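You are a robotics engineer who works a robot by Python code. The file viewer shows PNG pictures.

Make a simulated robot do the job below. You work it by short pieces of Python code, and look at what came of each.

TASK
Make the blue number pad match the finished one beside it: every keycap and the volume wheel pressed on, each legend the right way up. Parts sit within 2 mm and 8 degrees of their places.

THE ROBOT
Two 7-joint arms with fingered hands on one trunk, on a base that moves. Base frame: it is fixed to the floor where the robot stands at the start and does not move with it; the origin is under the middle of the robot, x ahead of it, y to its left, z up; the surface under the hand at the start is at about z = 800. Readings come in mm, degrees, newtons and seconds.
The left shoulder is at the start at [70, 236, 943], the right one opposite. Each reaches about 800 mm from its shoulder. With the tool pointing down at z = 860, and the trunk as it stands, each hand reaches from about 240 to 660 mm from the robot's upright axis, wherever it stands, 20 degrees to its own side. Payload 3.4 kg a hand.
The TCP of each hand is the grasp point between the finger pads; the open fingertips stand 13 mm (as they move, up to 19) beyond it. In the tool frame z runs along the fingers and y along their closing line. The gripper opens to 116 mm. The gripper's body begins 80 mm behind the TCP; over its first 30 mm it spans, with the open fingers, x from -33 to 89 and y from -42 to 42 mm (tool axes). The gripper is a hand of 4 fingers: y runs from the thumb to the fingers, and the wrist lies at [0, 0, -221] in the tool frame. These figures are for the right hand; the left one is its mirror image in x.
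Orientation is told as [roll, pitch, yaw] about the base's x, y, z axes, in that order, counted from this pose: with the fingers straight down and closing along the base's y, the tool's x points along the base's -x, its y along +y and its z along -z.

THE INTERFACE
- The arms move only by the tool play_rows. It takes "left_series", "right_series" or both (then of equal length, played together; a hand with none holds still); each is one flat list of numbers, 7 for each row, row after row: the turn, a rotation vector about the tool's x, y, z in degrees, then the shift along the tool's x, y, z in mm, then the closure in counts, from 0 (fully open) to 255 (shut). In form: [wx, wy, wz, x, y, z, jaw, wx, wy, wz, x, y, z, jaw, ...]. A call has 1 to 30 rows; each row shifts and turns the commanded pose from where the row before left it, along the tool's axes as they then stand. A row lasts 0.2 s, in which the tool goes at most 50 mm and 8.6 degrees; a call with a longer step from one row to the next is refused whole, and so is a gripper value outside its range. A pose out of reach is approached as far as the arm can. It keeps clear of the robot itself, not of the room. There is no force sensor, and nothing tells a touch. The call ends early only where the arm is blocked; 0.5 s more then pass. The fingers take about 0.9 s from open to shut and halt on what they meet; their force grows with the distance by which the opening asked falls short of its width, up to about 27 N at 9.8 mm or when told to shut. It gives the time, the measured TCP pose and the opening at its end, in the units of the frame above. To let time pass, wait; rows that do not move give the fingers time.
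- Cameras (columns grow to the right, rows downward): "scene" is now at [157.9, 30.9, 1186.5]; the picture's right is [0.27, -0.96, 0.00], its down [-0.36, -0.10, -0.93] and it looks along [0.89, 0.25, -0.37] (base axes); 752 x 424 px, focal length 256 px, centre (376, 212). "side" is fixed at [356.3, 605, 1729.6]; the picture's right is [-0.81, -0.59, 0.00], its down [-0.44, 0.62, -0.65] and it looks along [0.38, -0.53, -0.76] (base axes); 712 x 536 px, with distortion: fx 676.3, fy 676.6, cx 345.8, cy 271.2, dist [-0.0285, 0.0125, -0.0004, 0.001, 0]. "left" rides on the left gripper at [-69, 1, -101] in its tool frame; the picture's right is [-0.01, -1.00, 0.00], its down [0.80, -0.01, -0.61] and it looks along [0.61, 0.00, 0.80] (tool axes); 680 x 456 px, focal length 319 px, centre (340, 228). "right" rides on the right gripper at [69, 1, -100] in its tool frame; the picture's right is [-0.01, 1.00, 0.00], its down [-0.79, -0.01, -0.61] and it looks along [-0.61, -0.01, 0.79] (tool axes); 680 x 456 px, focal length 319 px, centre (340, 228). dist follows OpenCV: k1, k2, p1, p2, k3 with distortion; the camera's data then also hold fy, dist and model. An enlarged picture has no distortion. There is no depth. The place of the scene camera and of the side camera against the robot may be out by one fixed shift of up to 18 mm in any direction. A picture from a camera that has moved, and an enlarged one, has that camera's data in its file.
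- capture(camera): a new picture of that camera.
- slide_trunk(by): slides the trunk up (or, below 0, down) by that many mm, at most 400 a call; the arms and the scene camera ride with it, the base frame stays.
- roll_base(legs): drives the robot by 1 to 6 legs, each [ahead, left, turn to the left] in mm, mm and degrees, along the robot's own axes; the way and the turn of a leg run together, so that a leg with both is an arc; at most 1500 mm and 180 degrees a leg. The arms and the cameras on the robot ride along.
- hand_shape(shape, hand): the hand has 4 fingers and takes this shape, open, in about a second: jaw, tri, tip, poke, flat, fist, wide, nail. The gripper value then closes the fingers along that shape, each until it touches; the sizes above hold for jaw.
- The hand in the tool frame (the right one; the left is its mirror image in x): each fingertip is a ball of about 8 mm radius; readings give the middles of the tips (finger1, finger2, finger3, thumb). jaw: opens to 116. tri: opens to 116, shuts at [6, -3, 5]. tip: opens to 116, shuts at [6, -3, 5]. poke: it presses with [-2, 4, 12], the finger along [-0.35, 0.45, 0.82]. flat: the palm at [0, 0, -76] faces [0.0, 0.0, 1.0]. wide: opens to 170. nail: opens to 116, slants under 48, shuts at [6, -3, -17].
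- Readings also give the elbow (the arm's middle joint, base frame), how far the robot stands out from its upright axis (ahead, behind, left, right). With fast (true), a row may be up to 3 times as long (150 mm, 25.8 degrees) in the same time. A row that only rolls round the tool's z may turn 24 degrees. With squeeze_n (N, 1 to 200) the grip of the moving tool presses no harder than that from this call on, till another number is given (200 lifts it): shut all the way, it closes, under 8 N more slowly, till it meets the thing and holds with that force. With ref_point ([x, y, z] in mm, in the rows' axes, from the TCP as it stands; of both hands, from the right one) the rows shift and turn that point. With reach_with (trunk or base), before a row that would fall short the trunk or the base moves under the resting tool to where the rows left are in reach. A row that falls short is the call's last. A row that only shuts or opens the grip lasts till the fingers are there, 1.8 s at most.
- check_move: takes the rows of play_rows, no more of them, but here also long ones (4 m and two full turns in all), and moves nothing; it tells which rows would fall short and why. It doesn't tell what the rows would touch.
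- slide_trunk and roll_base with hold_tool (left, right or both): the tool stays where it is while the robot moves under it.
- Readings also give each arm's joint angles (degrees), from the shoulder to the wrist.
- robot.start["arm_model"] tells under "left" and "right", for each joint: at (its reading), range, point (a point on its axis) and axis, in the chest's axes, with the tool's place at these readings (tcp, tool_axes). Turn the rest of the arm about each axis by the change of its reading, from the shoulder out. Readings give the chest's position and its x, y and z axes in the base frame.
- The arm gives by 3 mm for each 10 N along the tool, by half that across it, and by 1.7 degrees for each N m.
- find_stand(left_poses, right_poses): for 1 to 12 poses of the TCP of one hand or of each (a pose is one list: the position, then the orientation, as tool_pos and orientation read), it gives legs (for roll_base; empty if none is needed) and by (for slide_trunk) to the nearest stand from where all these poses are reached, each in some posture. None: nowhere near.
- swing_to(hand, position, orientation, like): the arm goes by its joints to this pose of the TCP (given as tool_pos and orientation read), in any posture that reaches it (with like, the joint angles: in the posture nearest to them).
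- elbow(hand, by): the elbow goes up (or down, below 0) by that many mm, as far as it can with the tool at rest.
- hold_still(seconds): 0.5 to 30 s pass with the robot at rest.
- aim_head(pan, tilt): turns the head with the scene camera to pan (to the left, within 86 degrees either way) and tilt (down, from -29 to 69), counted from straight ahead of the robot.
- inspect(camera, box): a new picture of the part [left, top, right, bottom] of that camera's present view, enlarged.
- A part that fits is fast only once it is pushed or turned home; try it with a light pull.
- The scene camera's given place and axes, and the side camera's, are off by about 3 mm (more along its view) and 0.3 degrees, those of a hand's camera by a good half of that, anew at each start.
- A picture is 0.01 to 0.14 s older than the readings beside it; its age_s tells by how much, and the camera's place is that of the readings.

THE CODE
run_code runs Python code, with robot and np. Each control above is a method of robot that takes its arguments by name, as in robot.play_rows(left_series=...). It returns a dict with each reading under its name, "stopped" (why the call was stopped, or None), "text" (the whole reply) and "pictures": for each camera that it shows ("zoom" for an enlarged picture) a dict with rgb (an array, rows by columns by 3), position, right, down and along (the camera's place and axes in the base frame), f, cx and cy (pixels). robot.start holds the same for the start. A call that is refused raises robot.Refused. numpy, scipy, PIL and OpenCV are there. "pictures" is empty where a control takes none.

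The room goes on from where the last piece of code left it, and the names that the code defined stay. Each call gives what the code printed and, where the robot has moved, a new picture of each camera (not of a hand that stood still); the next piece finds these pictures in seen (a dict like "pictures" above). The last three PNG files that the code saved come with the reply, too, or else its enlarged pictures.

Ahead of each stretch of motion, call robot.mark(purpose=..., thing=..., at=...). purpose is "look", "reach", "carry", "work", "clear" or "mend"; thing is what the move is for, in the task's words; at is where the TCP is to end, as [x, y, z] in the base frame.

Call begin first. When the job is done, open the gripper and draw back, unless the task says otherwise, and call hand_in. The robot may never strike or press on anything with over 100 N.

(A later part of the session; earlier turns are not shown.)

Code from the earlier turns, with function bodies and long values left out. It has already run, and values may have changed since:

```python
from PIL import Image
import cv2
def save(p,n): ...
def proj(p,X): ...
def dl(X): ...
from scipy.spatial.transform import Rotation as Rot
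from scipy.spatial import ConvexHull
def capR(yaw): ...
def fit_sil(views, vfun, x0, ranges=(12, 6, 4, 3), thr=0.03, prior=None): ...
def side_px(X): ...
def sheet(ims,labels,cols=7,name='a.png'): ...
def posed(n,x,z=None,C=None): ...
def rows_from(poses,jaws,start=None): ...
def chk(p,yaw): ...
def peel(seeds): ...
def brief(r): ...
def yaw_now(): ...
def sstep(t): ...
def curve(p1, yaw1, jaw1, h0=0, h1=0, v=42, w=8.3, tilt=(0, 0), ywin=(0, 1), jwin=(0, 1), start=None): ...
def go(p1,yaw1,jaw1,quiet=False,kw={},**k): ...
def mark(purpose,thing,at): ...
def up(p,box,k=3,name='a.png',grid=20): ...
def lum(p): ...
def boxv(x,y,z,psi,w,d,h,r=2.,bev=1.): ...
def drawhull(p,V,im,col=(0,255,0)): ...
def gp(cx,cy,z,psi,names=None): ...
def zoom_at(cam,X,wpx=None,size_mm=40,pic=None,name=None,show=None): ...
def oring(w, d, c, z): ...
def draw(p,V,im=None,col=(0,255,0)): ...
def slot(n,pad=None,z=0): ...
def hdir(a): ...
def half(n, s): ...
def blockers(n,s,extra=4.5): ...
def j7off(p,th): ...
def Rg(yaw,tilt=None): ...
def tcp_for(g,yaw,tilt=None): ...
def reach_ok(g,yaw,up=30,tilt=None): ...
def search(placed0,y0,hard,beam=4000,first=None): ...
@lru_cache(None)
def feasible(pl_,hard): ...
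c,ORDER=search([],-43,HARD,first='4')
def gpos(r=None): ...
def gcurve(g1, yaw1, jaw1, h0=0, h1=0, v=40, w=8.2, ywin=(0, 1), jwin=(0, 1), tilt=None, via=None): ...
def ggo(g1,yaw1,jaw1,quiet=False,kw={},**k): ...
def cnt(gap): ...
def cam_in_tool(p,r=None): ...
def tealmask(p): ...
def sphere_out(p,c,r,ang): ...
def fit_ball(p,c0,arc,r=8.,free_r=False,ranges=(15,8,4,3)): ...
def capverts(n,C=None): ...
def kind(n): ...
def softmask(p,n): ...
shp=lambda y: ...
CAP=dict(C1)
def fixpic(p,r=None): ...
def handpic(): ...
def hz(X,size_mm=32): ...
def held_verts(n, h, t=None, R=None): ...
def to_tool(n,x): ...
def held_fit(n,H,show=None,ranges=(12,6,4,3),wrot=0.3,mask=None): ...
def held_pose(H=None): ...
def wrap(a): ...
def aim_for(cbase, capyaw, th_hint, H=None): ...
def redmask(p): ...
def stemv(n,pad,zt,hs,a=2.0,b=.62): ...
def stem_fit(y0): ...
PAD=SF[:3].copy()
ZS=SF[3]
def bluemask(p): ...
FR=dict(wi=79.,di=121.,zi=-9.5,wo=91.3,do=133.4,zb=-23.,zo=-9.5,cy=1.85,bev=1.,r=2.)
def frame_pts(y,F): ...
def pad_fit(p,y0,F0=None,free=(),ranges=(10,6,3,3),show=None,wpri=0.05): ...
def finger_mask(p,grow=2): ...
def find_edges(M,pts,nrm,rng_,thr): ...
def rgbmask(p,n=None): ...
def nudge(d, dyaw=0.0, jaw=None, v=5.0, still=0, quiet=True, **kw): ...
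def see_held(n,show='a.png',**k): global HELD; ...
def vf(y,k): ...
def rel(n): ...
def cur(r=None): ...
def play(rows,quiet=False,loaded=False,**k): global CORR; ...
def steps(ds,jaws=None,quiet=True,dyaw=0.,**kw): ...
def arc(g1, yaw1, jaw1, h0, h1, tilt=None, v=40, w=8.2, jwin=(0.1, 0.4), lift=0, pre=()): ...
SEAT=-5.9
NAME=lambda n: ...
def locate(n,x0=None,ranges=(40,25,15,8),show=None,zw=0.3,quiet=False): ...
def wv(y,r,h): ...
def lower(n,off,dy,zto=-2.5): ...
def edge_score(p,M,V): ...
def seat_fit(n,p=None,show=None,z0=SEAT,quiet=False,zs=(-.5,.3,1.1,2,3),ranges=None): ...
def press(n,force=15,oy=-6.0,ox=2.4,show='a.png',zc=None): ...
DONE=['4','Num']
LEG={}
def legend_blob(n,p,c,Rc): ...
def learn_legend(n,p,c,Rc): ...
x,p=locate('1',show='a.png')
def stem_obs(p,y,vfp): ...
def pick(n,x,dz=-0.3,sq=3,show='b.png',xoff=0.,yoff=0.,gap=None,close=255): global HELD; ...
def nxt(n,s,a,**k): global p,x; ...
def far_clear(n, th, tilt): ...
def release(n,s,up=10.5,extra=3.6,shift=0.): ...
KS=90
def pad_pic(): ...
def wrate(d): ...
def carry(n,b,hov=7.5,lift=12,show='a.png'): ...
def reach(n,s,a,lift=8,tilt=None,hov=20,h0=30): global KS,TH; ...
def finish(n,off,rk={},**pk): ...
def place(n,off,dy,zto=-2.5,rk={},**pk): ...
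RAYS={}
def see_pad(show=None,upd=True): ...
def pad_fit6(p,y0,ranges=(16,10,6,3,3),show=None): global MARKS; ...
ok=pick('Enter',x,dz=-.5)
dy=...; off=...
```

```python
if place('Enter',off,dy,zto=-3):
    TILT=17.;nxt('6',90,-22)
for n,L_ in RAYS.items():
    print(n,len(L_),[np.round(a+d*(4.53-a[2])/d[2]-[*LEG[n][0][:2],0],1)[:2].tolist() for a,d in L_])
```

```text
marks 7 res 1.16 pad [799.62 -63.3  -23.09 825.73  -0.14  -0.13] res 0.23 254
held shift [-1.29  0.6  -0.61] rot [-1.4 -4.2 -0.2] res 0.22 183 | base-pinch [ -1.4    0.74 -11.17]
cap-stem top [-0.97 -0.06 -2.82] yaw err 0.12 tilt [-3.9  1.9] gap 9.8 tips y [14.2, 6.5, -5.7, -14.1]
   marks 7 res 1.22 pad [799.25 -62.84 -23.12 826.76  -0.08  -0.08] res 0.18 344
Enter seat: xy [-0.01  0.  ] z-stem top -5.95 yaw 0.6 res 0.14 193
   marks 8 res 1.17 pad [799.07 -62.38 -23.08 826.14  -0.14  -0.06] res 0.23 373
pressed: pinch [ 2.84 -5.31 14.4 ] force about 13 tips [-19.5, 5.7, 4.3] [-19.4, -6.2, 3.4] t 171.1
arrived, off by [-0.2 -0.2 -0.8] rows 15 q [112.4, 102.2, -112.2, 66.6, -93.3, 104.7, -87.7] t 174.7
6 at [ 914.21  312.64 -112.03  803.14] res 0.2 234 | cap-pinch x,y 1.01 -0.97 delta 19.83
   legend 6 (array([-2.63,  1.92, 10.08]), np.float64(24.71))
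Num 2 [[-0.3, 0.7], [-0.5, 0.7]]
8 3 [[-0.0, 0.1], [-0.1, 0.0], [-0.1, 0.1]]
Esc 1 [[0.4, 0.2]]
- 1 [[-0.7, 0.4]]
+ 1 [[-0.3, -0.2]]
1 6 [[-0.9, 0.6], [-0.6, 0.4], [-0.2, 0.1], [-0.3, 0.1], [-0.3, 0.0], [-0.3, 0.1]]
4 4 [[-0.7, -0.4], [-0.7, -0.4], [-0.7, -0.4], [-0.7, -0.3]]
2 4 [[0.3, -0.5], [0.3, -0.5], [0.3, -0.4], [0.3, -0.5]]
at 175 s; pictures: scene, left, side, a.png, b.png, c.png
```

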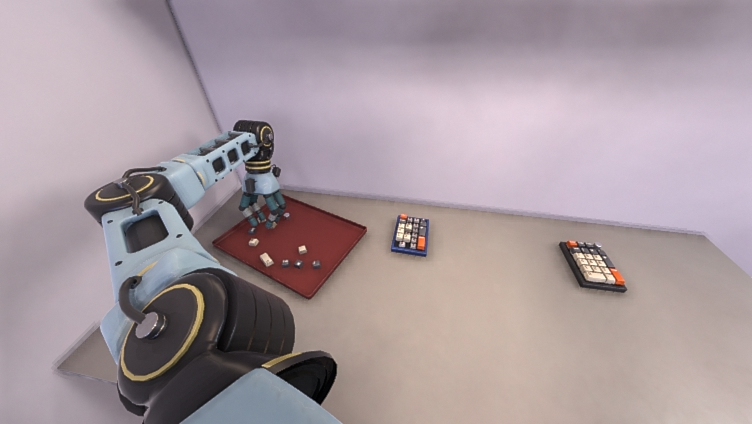

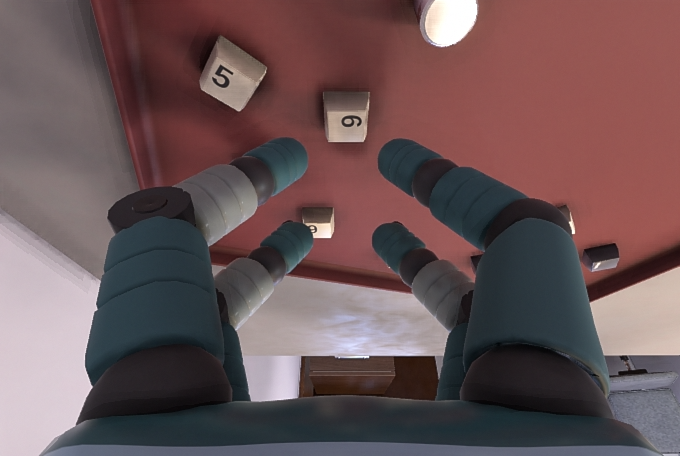

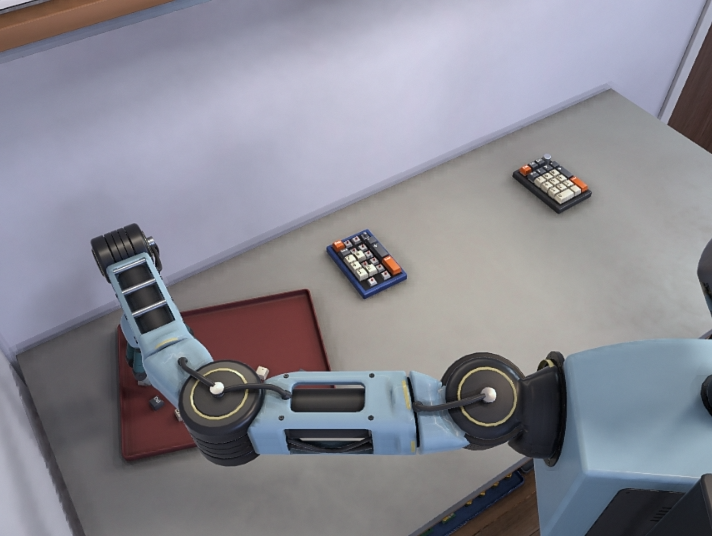

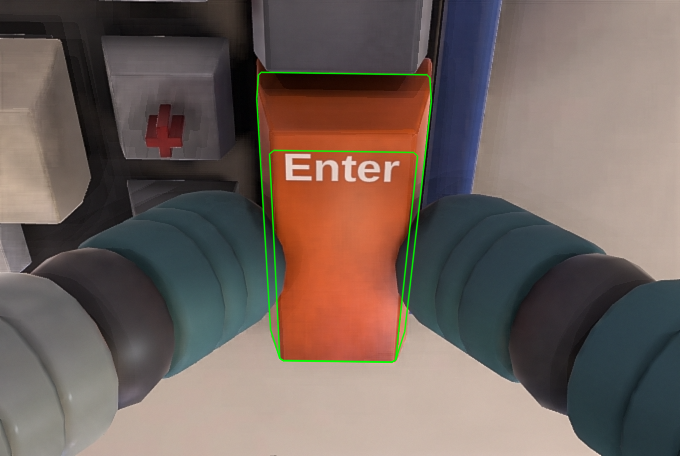

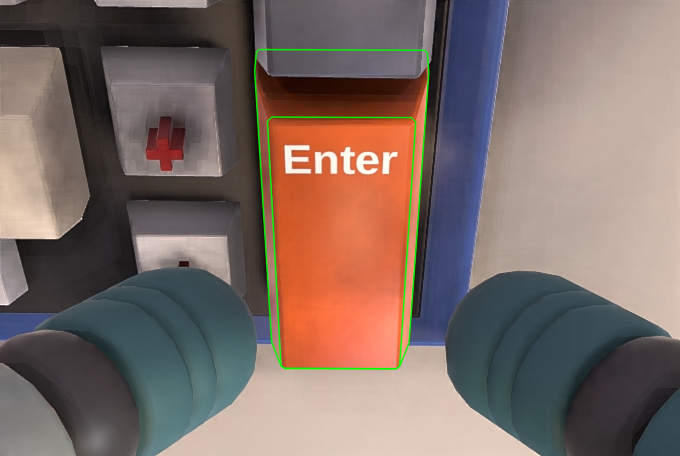

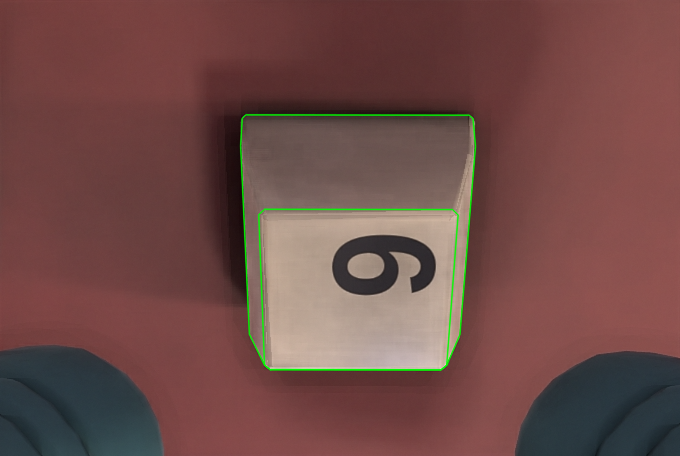

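```python
SLEARN={n:s for n,s,a,b in ORDER};LEG0={n:(v[0].copy(),v[1]) for n,v in LEG.items()}
def refit_legends():
    for n in LEG: LEG0.setdefault(n,(LEG[n][0].copy(),LEG[n][1]))
    def est(n,dh):
        P=[LEG0[n][0][:2]+hdir(90+SLEARN[n])[:2]*dh*np.tan(np.radians(37))]*2
        return np.array(P+[(a+d*(4.53+dh-a[2])/d[2])[:2] for a,d in RAYS.get(n,[])])
    cost=lambda dh:sum(((est(n,dh)-est(n,dh).mean(0))**2).sum() for n in LEG)
    dh=min(np.arange(-.5,1.2,.05),key=cost);print('legend plane',round(dh,2),round(cost(0),2),round(cost(dh),2))
    for n in LEG: LEG[n]=(np.r_[est(n,dh).mean(0),CAP['h']+dh],LEG[n][1])
    return dh
DH=refit_legends()
ok=pick('6',x,dz=-.5)
if ok: off,dy=carry('6',67,hov=8);print(MARKS)
```

```text
legend plane 0.5 3.57 1.13
6 at [ 915.31  314.68 -112.1   802.94] res 0.17 161 | cap-pinch x,y 0.52 1.54 delta 0.85
gap 7.7 tips [-19.5, 14.7, 5.4] [-18.4, -12.9, 5.1] t 176.5
arrived, off by [ 0.5 -0.3  0.2] rows 16 q [112.2, 69.9, -121.2, 92.2, -72.6, 65.6, 53.0] t 180.3
   marks 12 res 0.46 pad [798.34 -63.27 -23.08 824.89   0.03   0.03] res 0.14 373
held shift [ 0.7   0.05 -0.46] rot [-0.8 -0.3  0.5] res 0.13 169 | base-pinch [ -0.93   0.16 -11.39]
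cap-stem top [ 1.87 -0.07  8.07] yaw err 0.25 tilt [-0.3  0.8] gap 7.2 tips y [14.4, 5.7, -7.2, -12.9]
{'Esc': [-0.3, 1.4], 'Tab': [-0.1, -0.2], 'Del': [0.2, 0.1], 'Num': [-0.8, 0.4], 'x': [0.1, 0.2], '8': [0.4, -0.9], '9': [0.5, 0.4], '5': [0.4, -0.4], '2': [-0.5, -0.6], '3': [0.7, 0.3], '0': [0.5, -0.1], '.': [0.7, -1.1]}
at 180 s; pictures: scene, left, side, b.png, a.png
```

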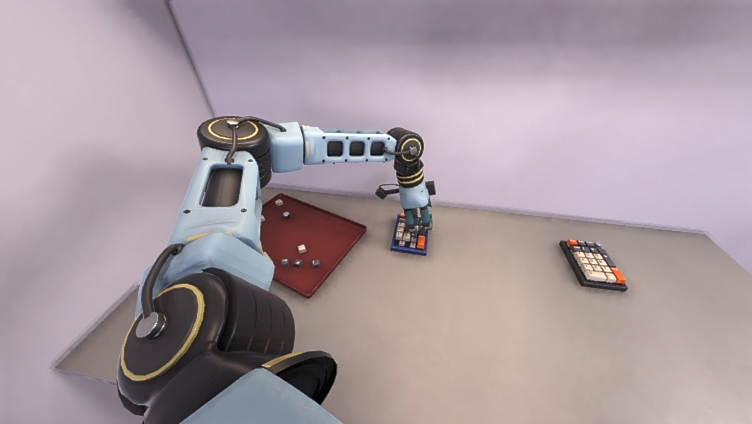

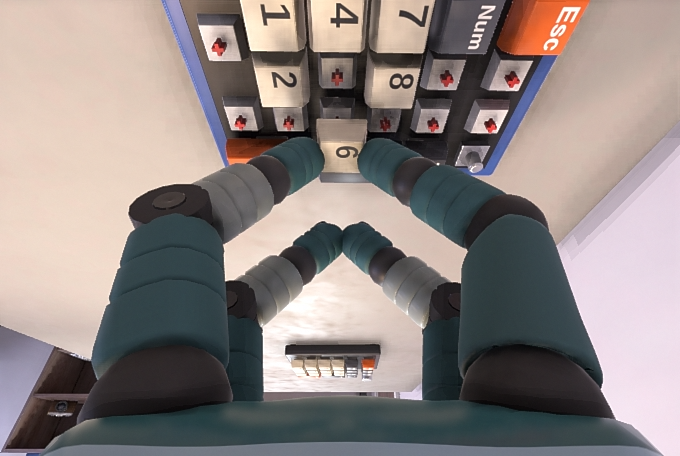

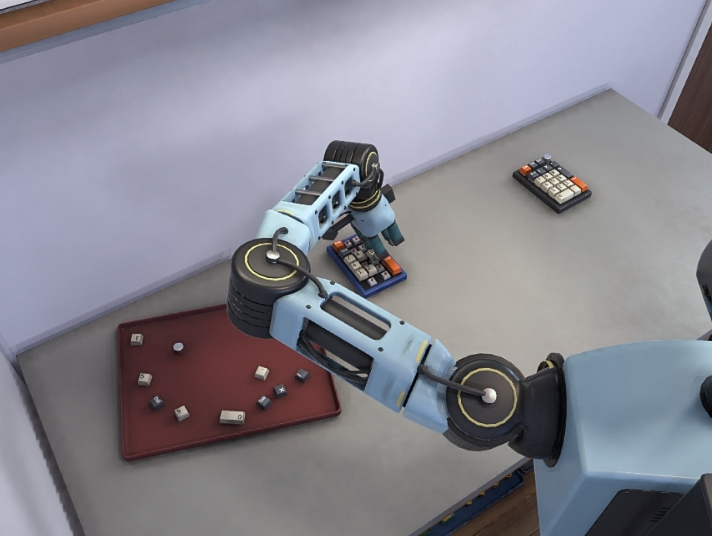

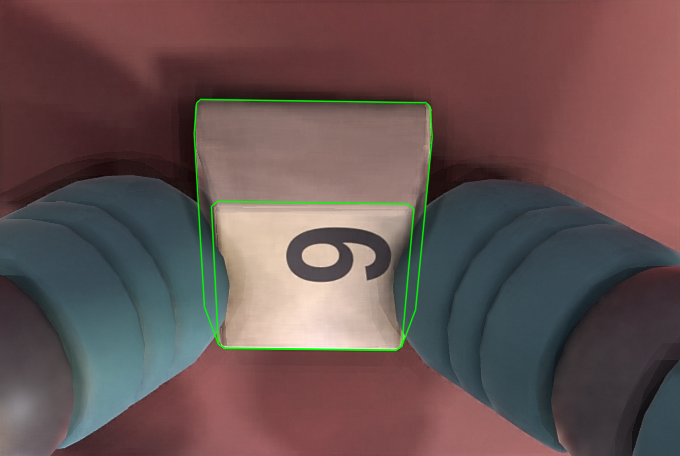

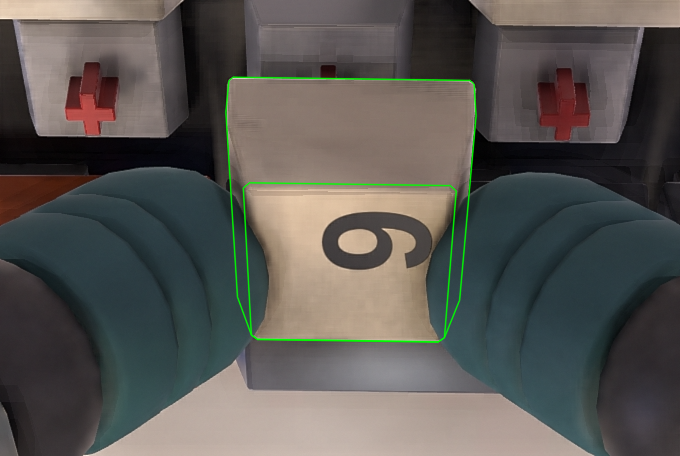

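```python
if place('6',off,dy):
    TILT=17.;nxt('0',0,122)
```

```text
marks 12 res 0.45 pad [798.84 -61.96 -23.01 826.24   0.03  -0.06] res 0.15 355
held shift [-0.2  -0.35  0.38] rot [-3.   1.2  0. ] res 0.15 165 | base-pinch [ -1.13  -0.19 -11.01]
cap-stem top [-0.12  0.58 -2.41] yaw err 0.28 tilt [0.9 3.9] gap 7.2 tips y [14.4, 5.7, -7.2, -12.7]
   marks 9 res 0.31 pad [797.74 -63.17 -23.15 825.34   0.11  -0.15] res 0.13 347
6 seat: xy [-0.03  0.18] z-stem top -5.48 yaw -0.1 res 0.45 249
   marks 11 res 0.34 pad [798.35 -63.67 -23.13 825.44   0.09  -0.07] res 0.16 375
pressed: pinch [ 2.67 -5.28 15.73] force about 18 tips [-19.3, 5.1, 5.6] [-18.6, -4.3, 5.0] t 185.0
arrived, off by [ 0.5 -0.5 -0.7] rows 14 q [108.1, 146.8, -100.0, 120.9, -96.0, 82.1, 66.0] t 188.3
0 at [788.43 312.71 121.97 803.91] res 0.12 238 | cap-pinch x,y -0.48 0.41 delta 19.15
   legend 0 (array([-12.52,   1.66,  10.08]), np.float64(23.05))
at 188 s; pictures: scene, left, side, a.png, b.png, c.png
```

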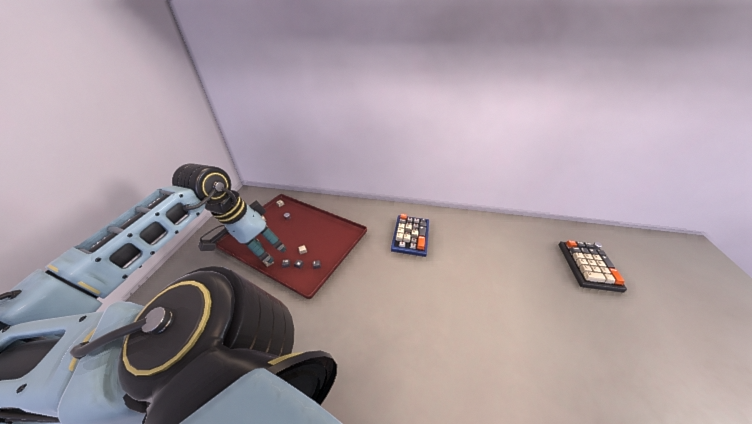

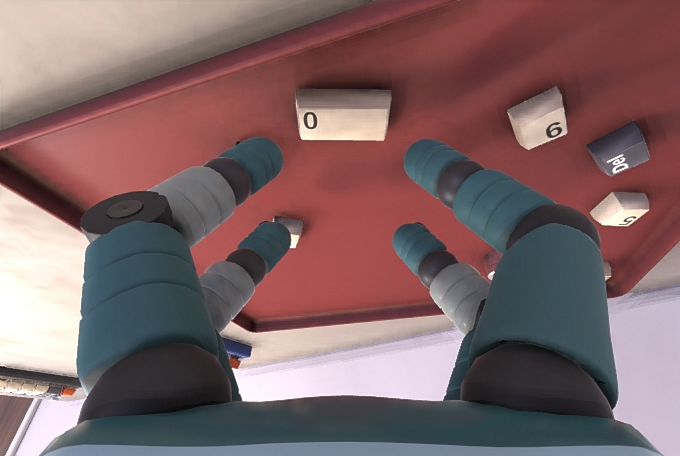

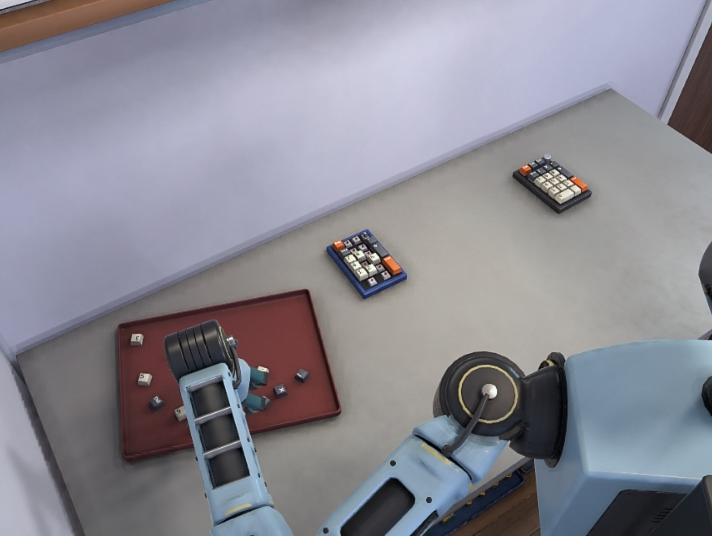

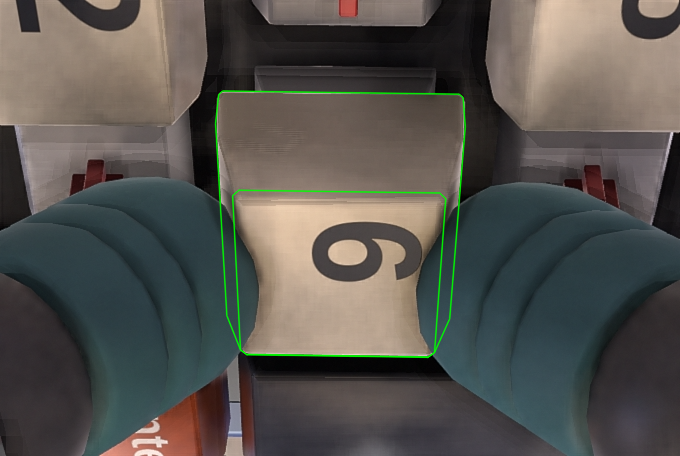

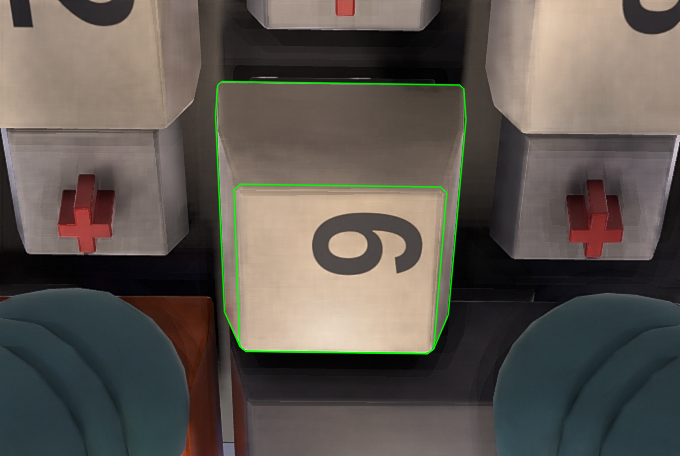

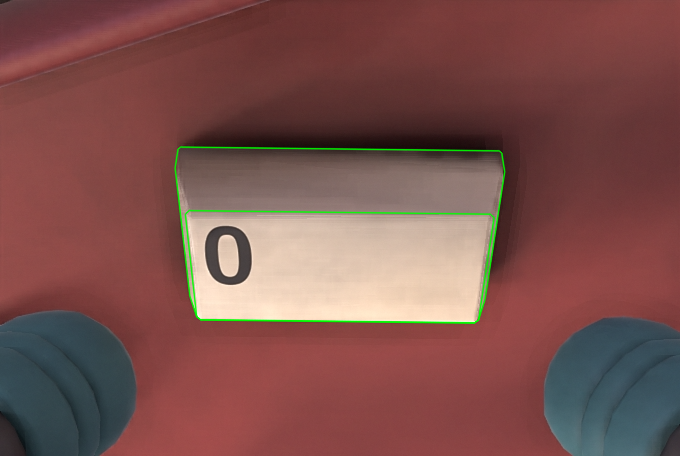

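```python
DH=refit_legends()
ok=pick('0',x,dz=-.6)
if ok: off,dy=carry('0',-23,hov=8);print(MARKS)
```

```text
legend plane 0.5 7.38 1.5
0 at [788.12 312.83 121.93 803.23] res 0.14 199 | cap-pinch x,y 0.79 0.03 delta 0.03
gap 28.0 tips [-19.2, 25.9, 5.7] [-19.2, -24.9, 4.9] t 190.6
arrived, off by [ 0.3  1.4 -1.9] rows 21 q [98.0, 67.2, -104.9, 88.0, -72.5, 92.1, -34.0] t 195.5
   marks 8 res 0.48 pad [798.58 -62.01 -23.11 823.9   -0.11  -0.14] res 0.16 201
held shift [ 0.24 -0.05 -0.9 ] rot [-0.6 -0.5  0.5] res 0.14 195 | base-pinch [ -0.52   0.34 -11.01]
cap-stem top [0.78 0.44 6.68] yaw err 0.62 tilt [-0.2  0.3] gap 19.8 tips y [23.2, 5.0, -6.6, -23.5]
{'4': [0.4, 0.3], '5': [-0.2, 0.4], '6': [0.9, -0.5], '1': [-0.8, -1.6], '2': [-0.1, -0.2], '3': [0.2, 0.4], 'Enter': [-0.8, -0.3], '.': [0.3, 0.3]}
at 195 s; pictures: scene, left, side, b.png, a.png
```

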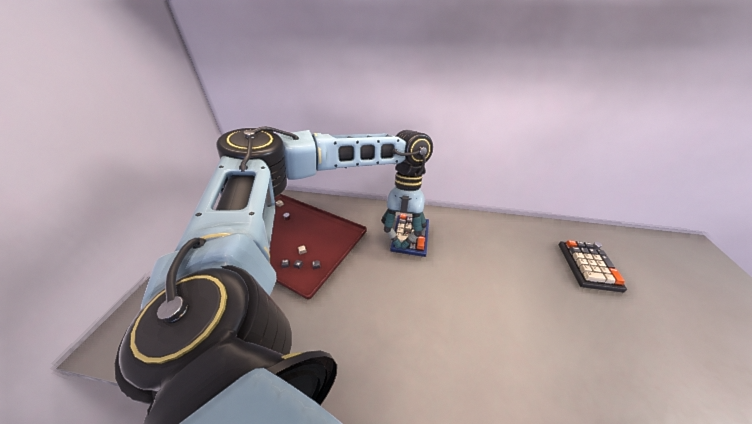

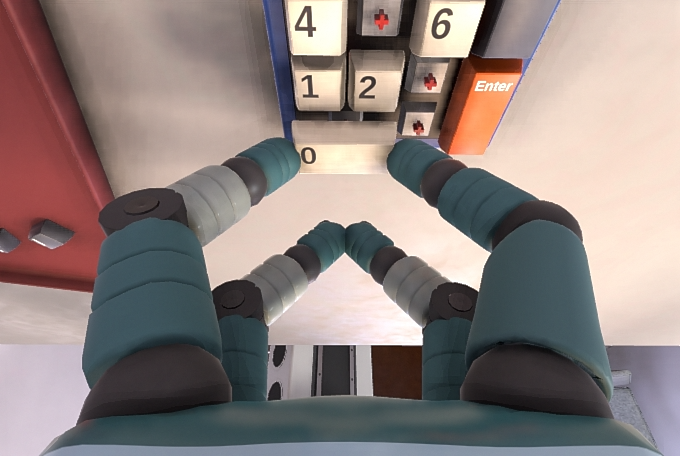

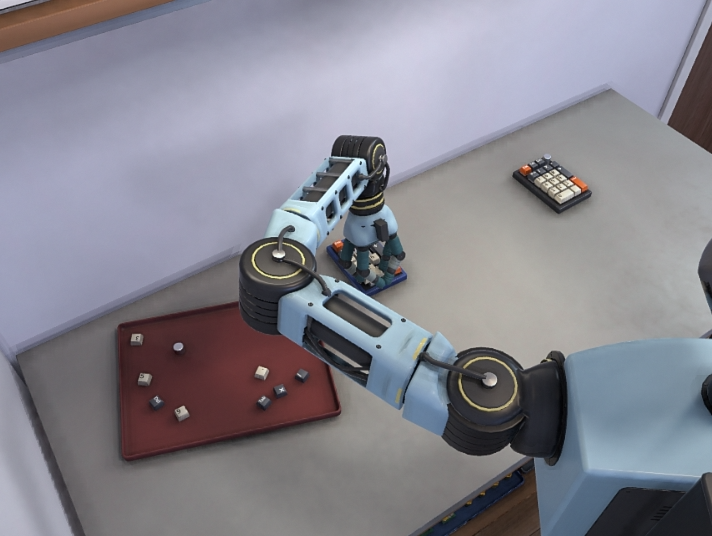

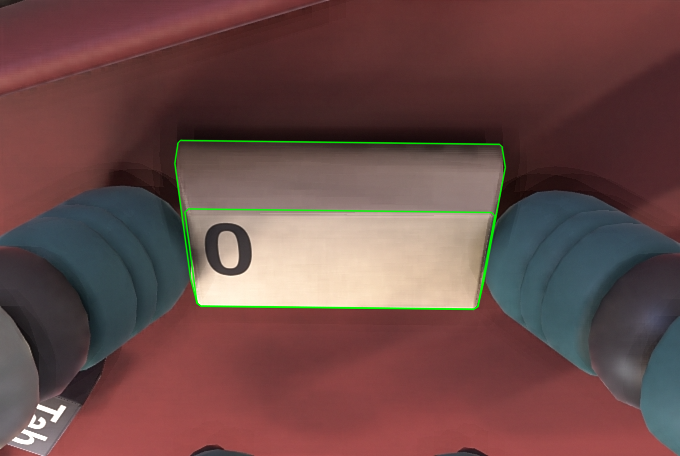

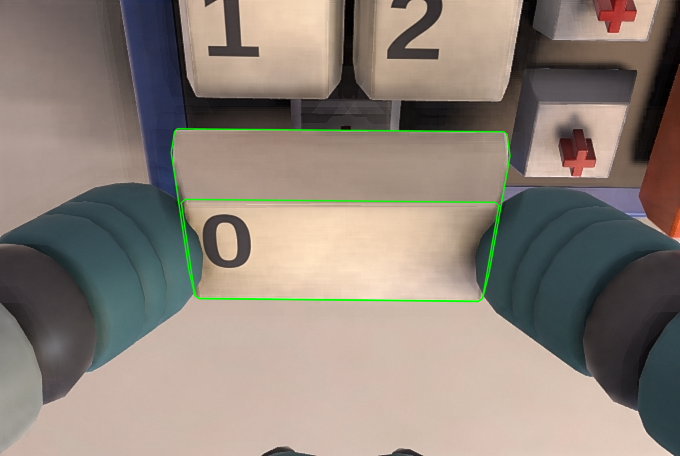

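```python
if place('0',off,dy,zto=-1.9,oy=0.,force=17):
    seat_fit('0',show='a.png',zs=(0,.6))
    TILT=17.;nxt('5',90,29)
```

```text
marks 7 res 0.29 pad [798.4  -63.03 -23.08 824.16  -0.21   0.02] res 0.1 172
held shift [-0.71  0.25 -0.91] rot [ -5.1 -12.    0.2] res 0.17 189 | base-pinch [ -1.22   0.61 -11.92]
cap-stem top [-0.1   0.41 -2.02] yaw err 0.37 tilt [-12.1   5.3] gap 19.8 tips y [23.2, 5.0, -6.6, -23.5]
   marks 6 res 0.31 pad [798.48 -62.9  -23.12 825.56  -0.02  -0.09] res 0.14 232
0 seat: xy [ 0.51 -0.07] z-stem top -5.26 yaw 0.1 res 0.12 172
   marks 5 res 0.46 pad [798.69 -62.76 -23.   825.68  -0.14  -0.12] res 0.2 233
pressed: pinch [ 2.51 -0.57 14.63] force about 16 tips [-19.4, 4.8, 3.4] [-18.6, -7.2, 4.1] t 200.7
0 seat: xy [ 0.49 -0.39] z-stem top -5.31 yaw -0.1 res 0.16 96
arrived, off by [-0.4 -0.1 -0.2] rows 15 q [96.3, 97.4, -102.8, 45.9, -75.6, 98.1, -52.9] t 204.4
5 at [945.88 344.86 -60.65 804.43] res 0.36 234 | cap-pinch x,y 0.81 -0.04 delta 19.13
   legend 5 (array([-2.58,  1.95, 10.08]), np.float64(24.53))
at 204 s; pictures: scene, left, side, b.png, a.png, c.png
```

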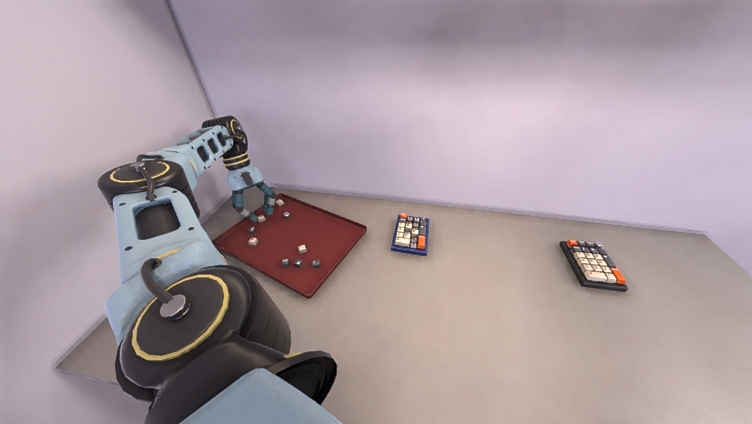

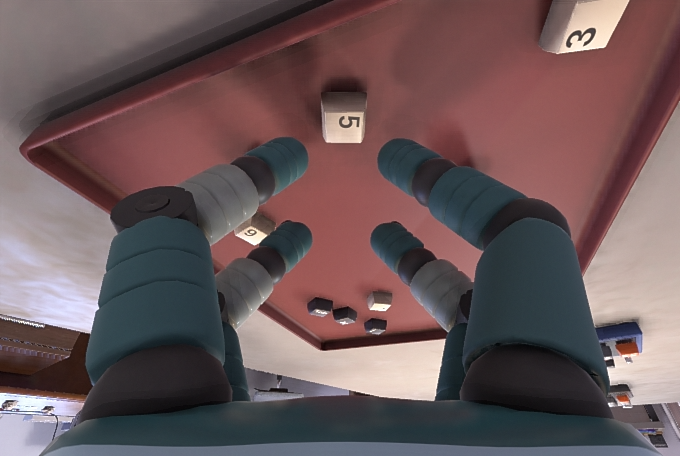

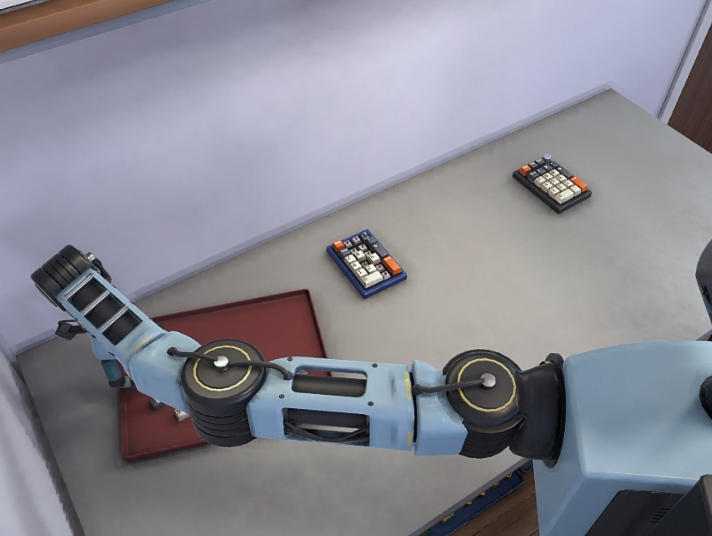

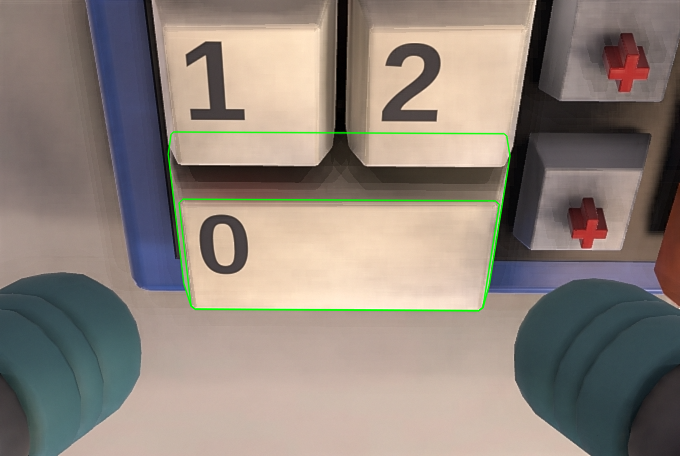

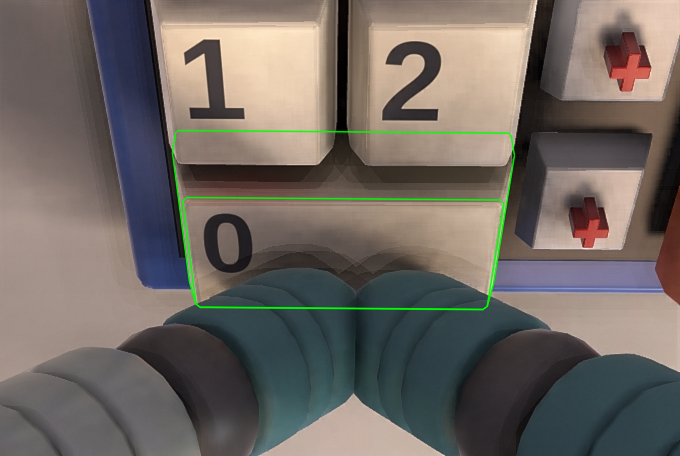

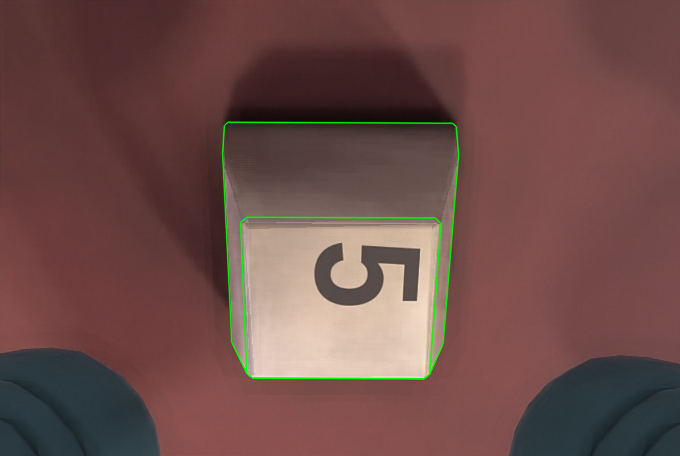

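```python
DH=refit_legends()
ok=pick('5',x,dz=-.3)
if ok: off,dy=carry('5',67,hov=8.5);print(MARKS,rel('5'))
```

```text
legend plane 0.5 7.91 1.64
5 at [946.09 346.08 -60.61 803.33] res 0.24 163 | cap-pinch x,y 0.58 1.18 delta 1.14
gap 6.7 tips [-18.7, 14.8, 5.3] [-18.4, -13.8, 4.9] t 206.5
arrived, off by [ 1.5  1.3 -0.9] rows 15 q [92.5, 75.4, -96.5, 93.9, -79.8, 72.1, 53.0] t 210.0
   marks 8 res 0.38 pad [799.56 -62.97 -23.05 824.36   0.02  -0.11] res 0.1 369
held shift [0.41 0.63 0.24] rot [ 1.2 -0.8  0.3] res 0.21 169 | base-pinch [ -0.9    0.58 -10.98]
cap-stem top [1.13 1.96 8.56] yaw err 0.29 tilt [-0.8 -1.3] gap 6.8 tips y [13.8, 5.9, -6.8, -13.5]
{'Esc': [0.2, 0.4], 'Tab': [0.1, -0.4], 'Del': [0.0, -0.8], 'Num': [-0.3, 0.0], '/': [0.4, -0.4], '7': [0.7, -0.6], '1': [-0.9, -0.7], '0': [0.1, -0.2]} [ 2.03069109  1.3880762  19.54882395]
at 210 s; pictures: scene, left, side, b.png, a.png
```

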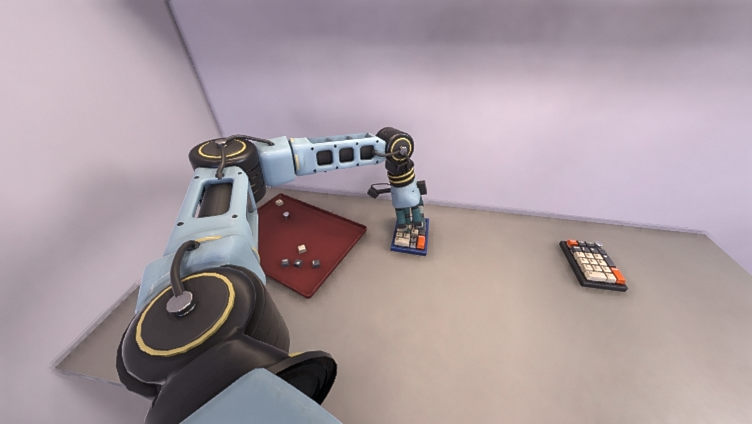

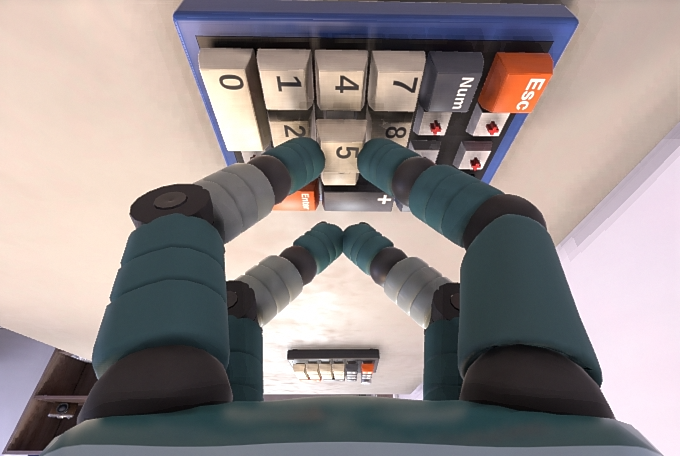

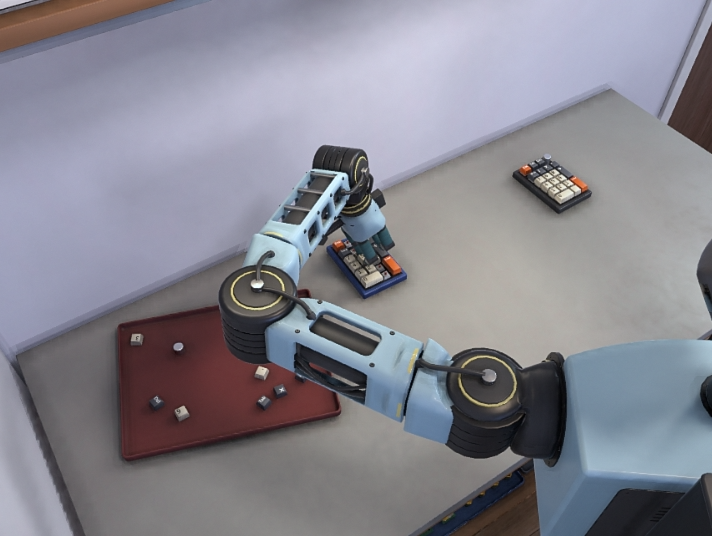

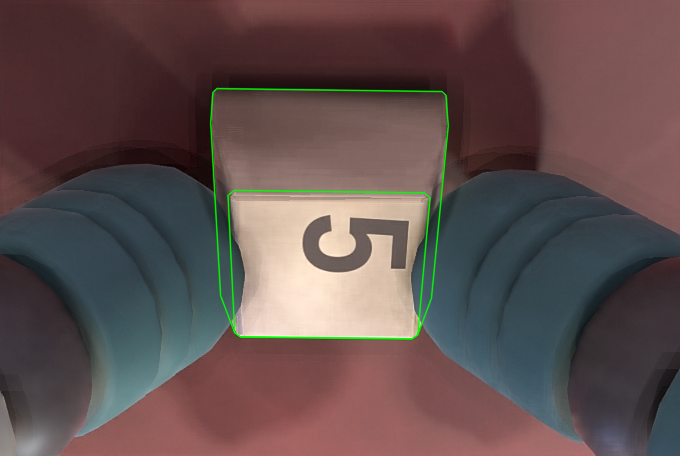

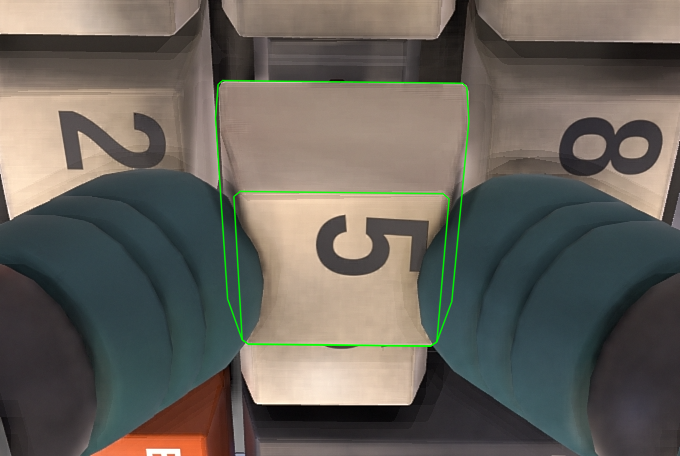

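```python
import inspect as _i
see_pad(show='b.png');off,dy=see_held('5','a.png');print(rel('5'))
save(handpic(),'c.png') if False else None
```

```text
marks 7 res 0.4 pad [799.54 -62.99 -23.05 824.34   0.04  -0.11] res 0.1 359
held shift [-0.11 -0.05 -0.06] rot [-0.1  0.7 -0.4] res 0.15 165 | base-pinch [ -1.01   0.52 -11.05]
cap-stem top [1.03 1.92 8.52] yaw err -0.12 tilt [-0.2 -1.1] gap 6.8 tips y [13.8, 5.9, -6.8, -13.5]
[ 2.04429901  1.40258168 19.56307295]
at 210 s; pictures: b.png, a.png
```

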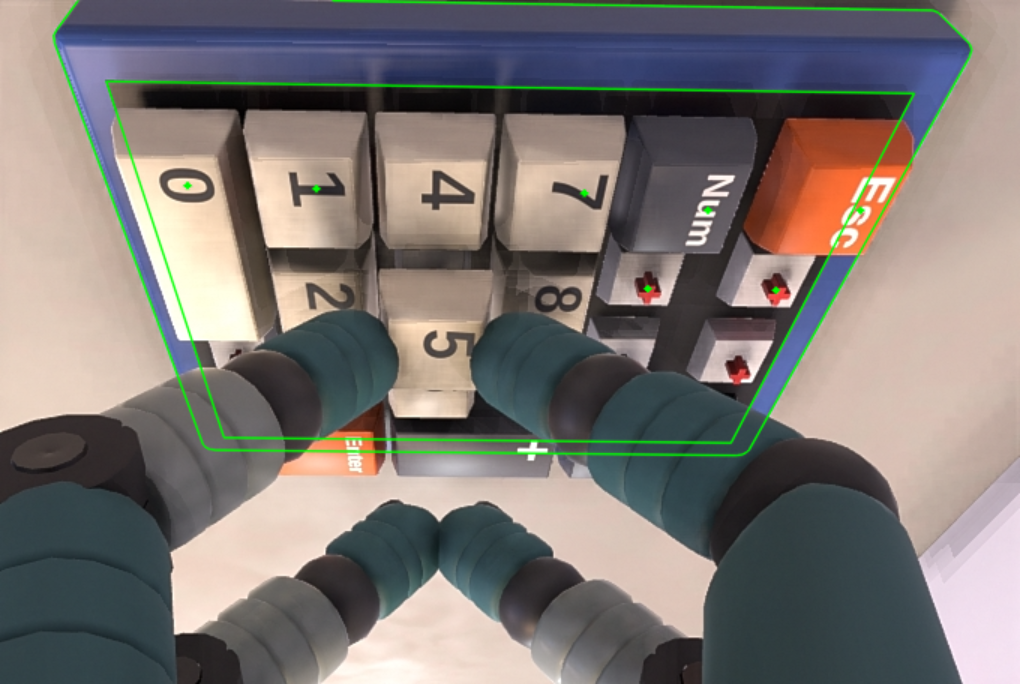

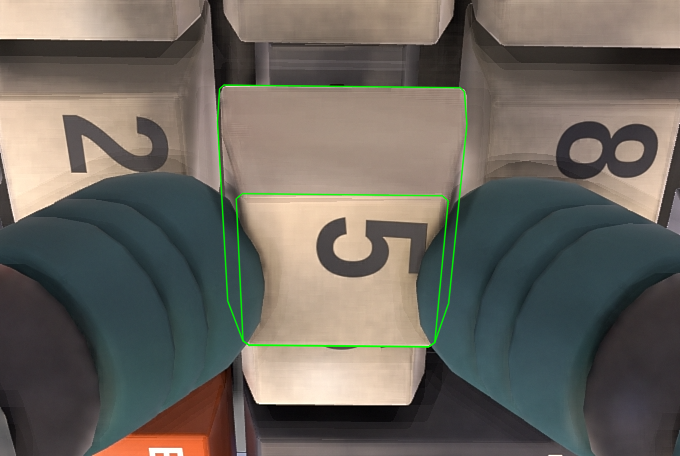

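```python
mark('carry',NAME('5'),tcp_for(slot('5',z=ZS+15.3),yaw_now()))
dz=4.3-off[2]
steps([[-off[0],-off[1],dz*.5],[0,0,dz*.5]],loaded=True)
see_pad();off,dy=see_held('5','a.png',ranges=(14,9,6,4,3));print(rel('5'))
```

```text
marks 10 res 0.31 pad [798.56 -62.87 -23.07 824.16   0.07  -0.09] res 0.1 392
held shift [0.28 1.14 1.06] rot [ 3.3 -0.7 -0.4] res 0.19 167 | base-pinch [-0.72  1.66 -9.99]
cap-stem top [0.13 0.42 5.76] yaw err -0.53 tilt [-1.  -4.4] gap 6.8 tips y [13.8, 5.9, -6.8, -13.5]
[ 0.85282906 -1.23363707 15.74526477]
at 211 s; pictures: scene, left, side, a.png
```

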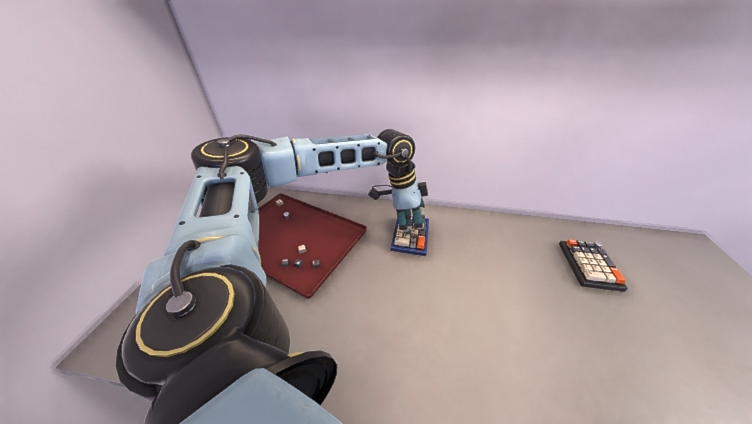

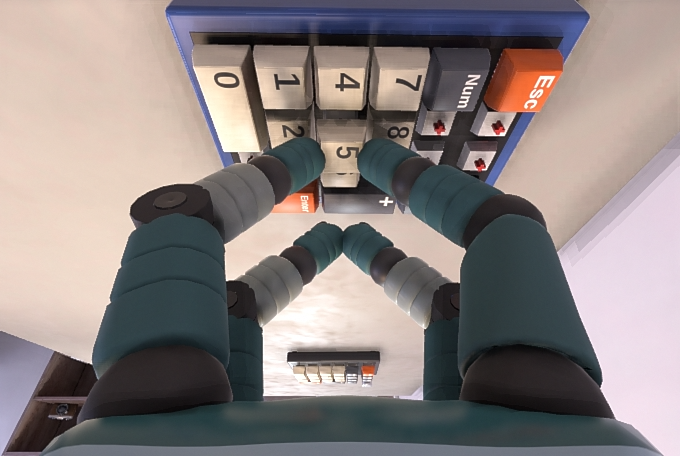

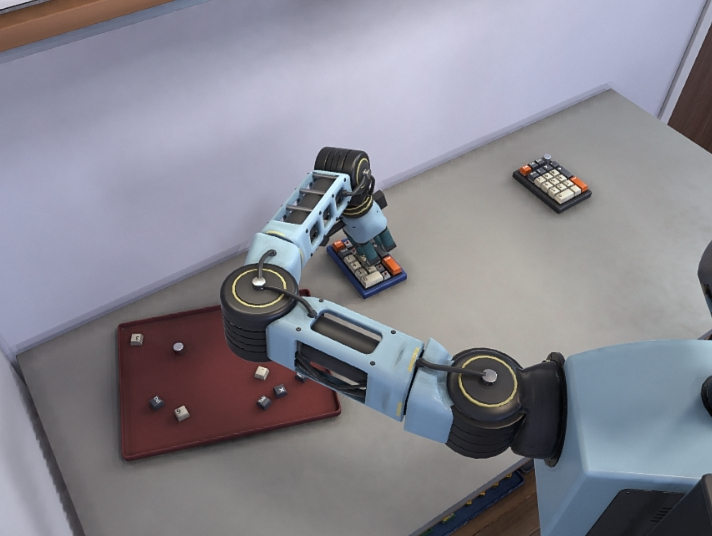

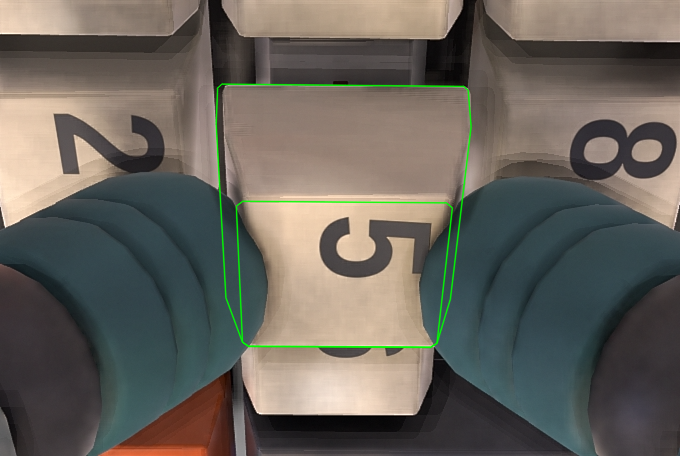

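```python
H5=(np.array([-22.36180564,0.76906698,15.05740825]),np.array([[0.94905738,-0.00040657,0.31510305],[-0.00141798,-0.99999455,0.00298054],[0.31510012,-0.00327552,-0.94905278]]))
HELD=H5
for k in range(2):
    see_pad(show='b.png')
    c,yw,Rc=held_pose();off=c-slot('5',z=ZS);th=yaw_now()
    print(off.round(2),'along cam dir',round(off@hdir(th),2),'closing',round(off@hdir(th+90),2),wrap(yw-PAD[2]))
p=hz(c+[0,0,3],60)
im=draw(p,capverts('5')@Rc.T+c)
for m in ['4','8','2']:
    p2=dict(p);p2['rgb']=im
    im=draw(p2,capverts(m)@capR(PAD[2]).T+slot(m,z=ZS+SEAT))
Image.fromarray(im).save('a.png')
```

```text
marks 10 res 0.32 pad [798.55 -62.85 -23.08 824.15   0.06  -0.09] res 0.11 392
[-0.03 -0.68  4.77] along cam dir -0.63 closing -0.24 0.21325813287202777
   marks 11 res 0.35 pad [798.54 -62.84 -23.08 824.18   0.02  -0.07] res 0.12 402
[-0.02 -0.69  4.74] along cam dir -0.64 closing -0.25 0.2184109015760214
at 211 s; pictures: b.png, a.png
```

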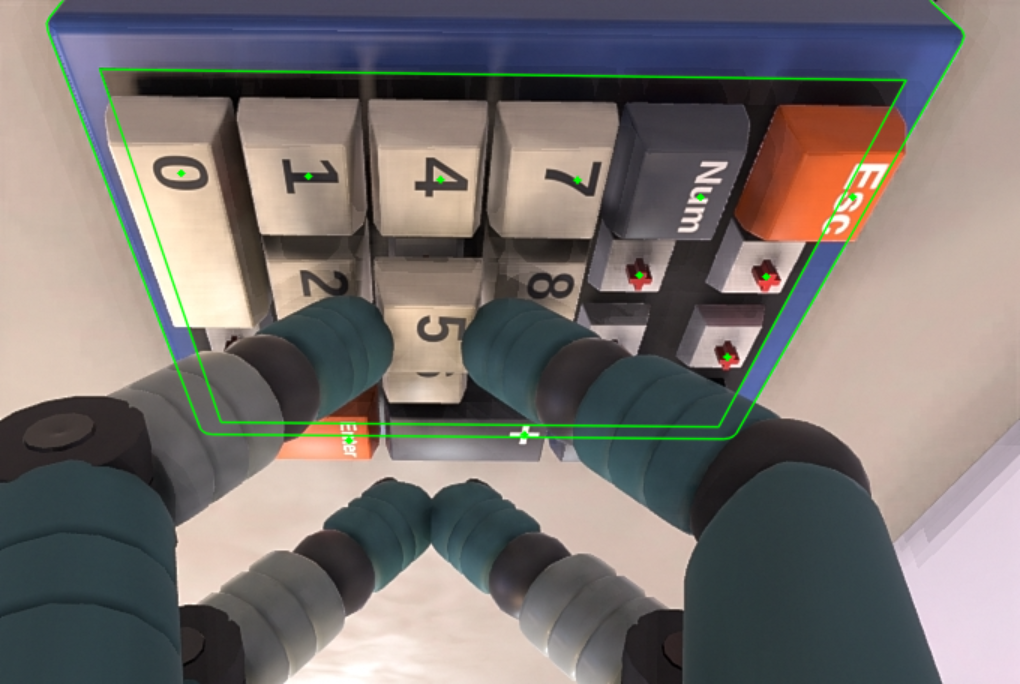

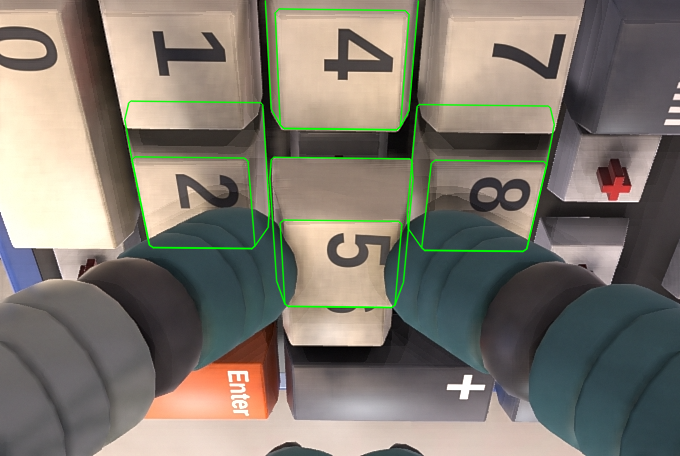

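```python
def held_off(n):
    see_pad();c,yw,Rc=held_pose();off=c-slot(n,z=ZS);th=yaw_now()
    print('cap-stem',off.round(2),'along cam dir',round(off@hdir(th),2),'closing',round(off@hdir(th+90),2),'yaw',round(wrap(yw-PAD[2]),2),'pinch h',round(rel(n)[2],2));return off
steps([[-off[0],-off[1],-.6]],loaded=True)
off=held_off('5')
if np.linalg.norm(off[:2])<.55:
    j=cnt(2*half('5',KS)+3.6)
    steps([[0,0,0]],jaws=[j],loaded=True)
    see_pad();y,p=seat_fit('5',show='b.png',z0=SEAT,zs=(-.5,.3,1.1,2,3,5,7))
```

```text
marks 10 res 0.35 pad [798.47 -62.77 -23.09 824.14   0.02  -0.1 ] res 0.11 391
cap-stem [ 0.04 -0.65  4.78] along cam dir -0.59 closing -0.29 yaw 0.22 pinch h 15.77
at 212 s; pictures: scene, side, 563_zoom.png
```

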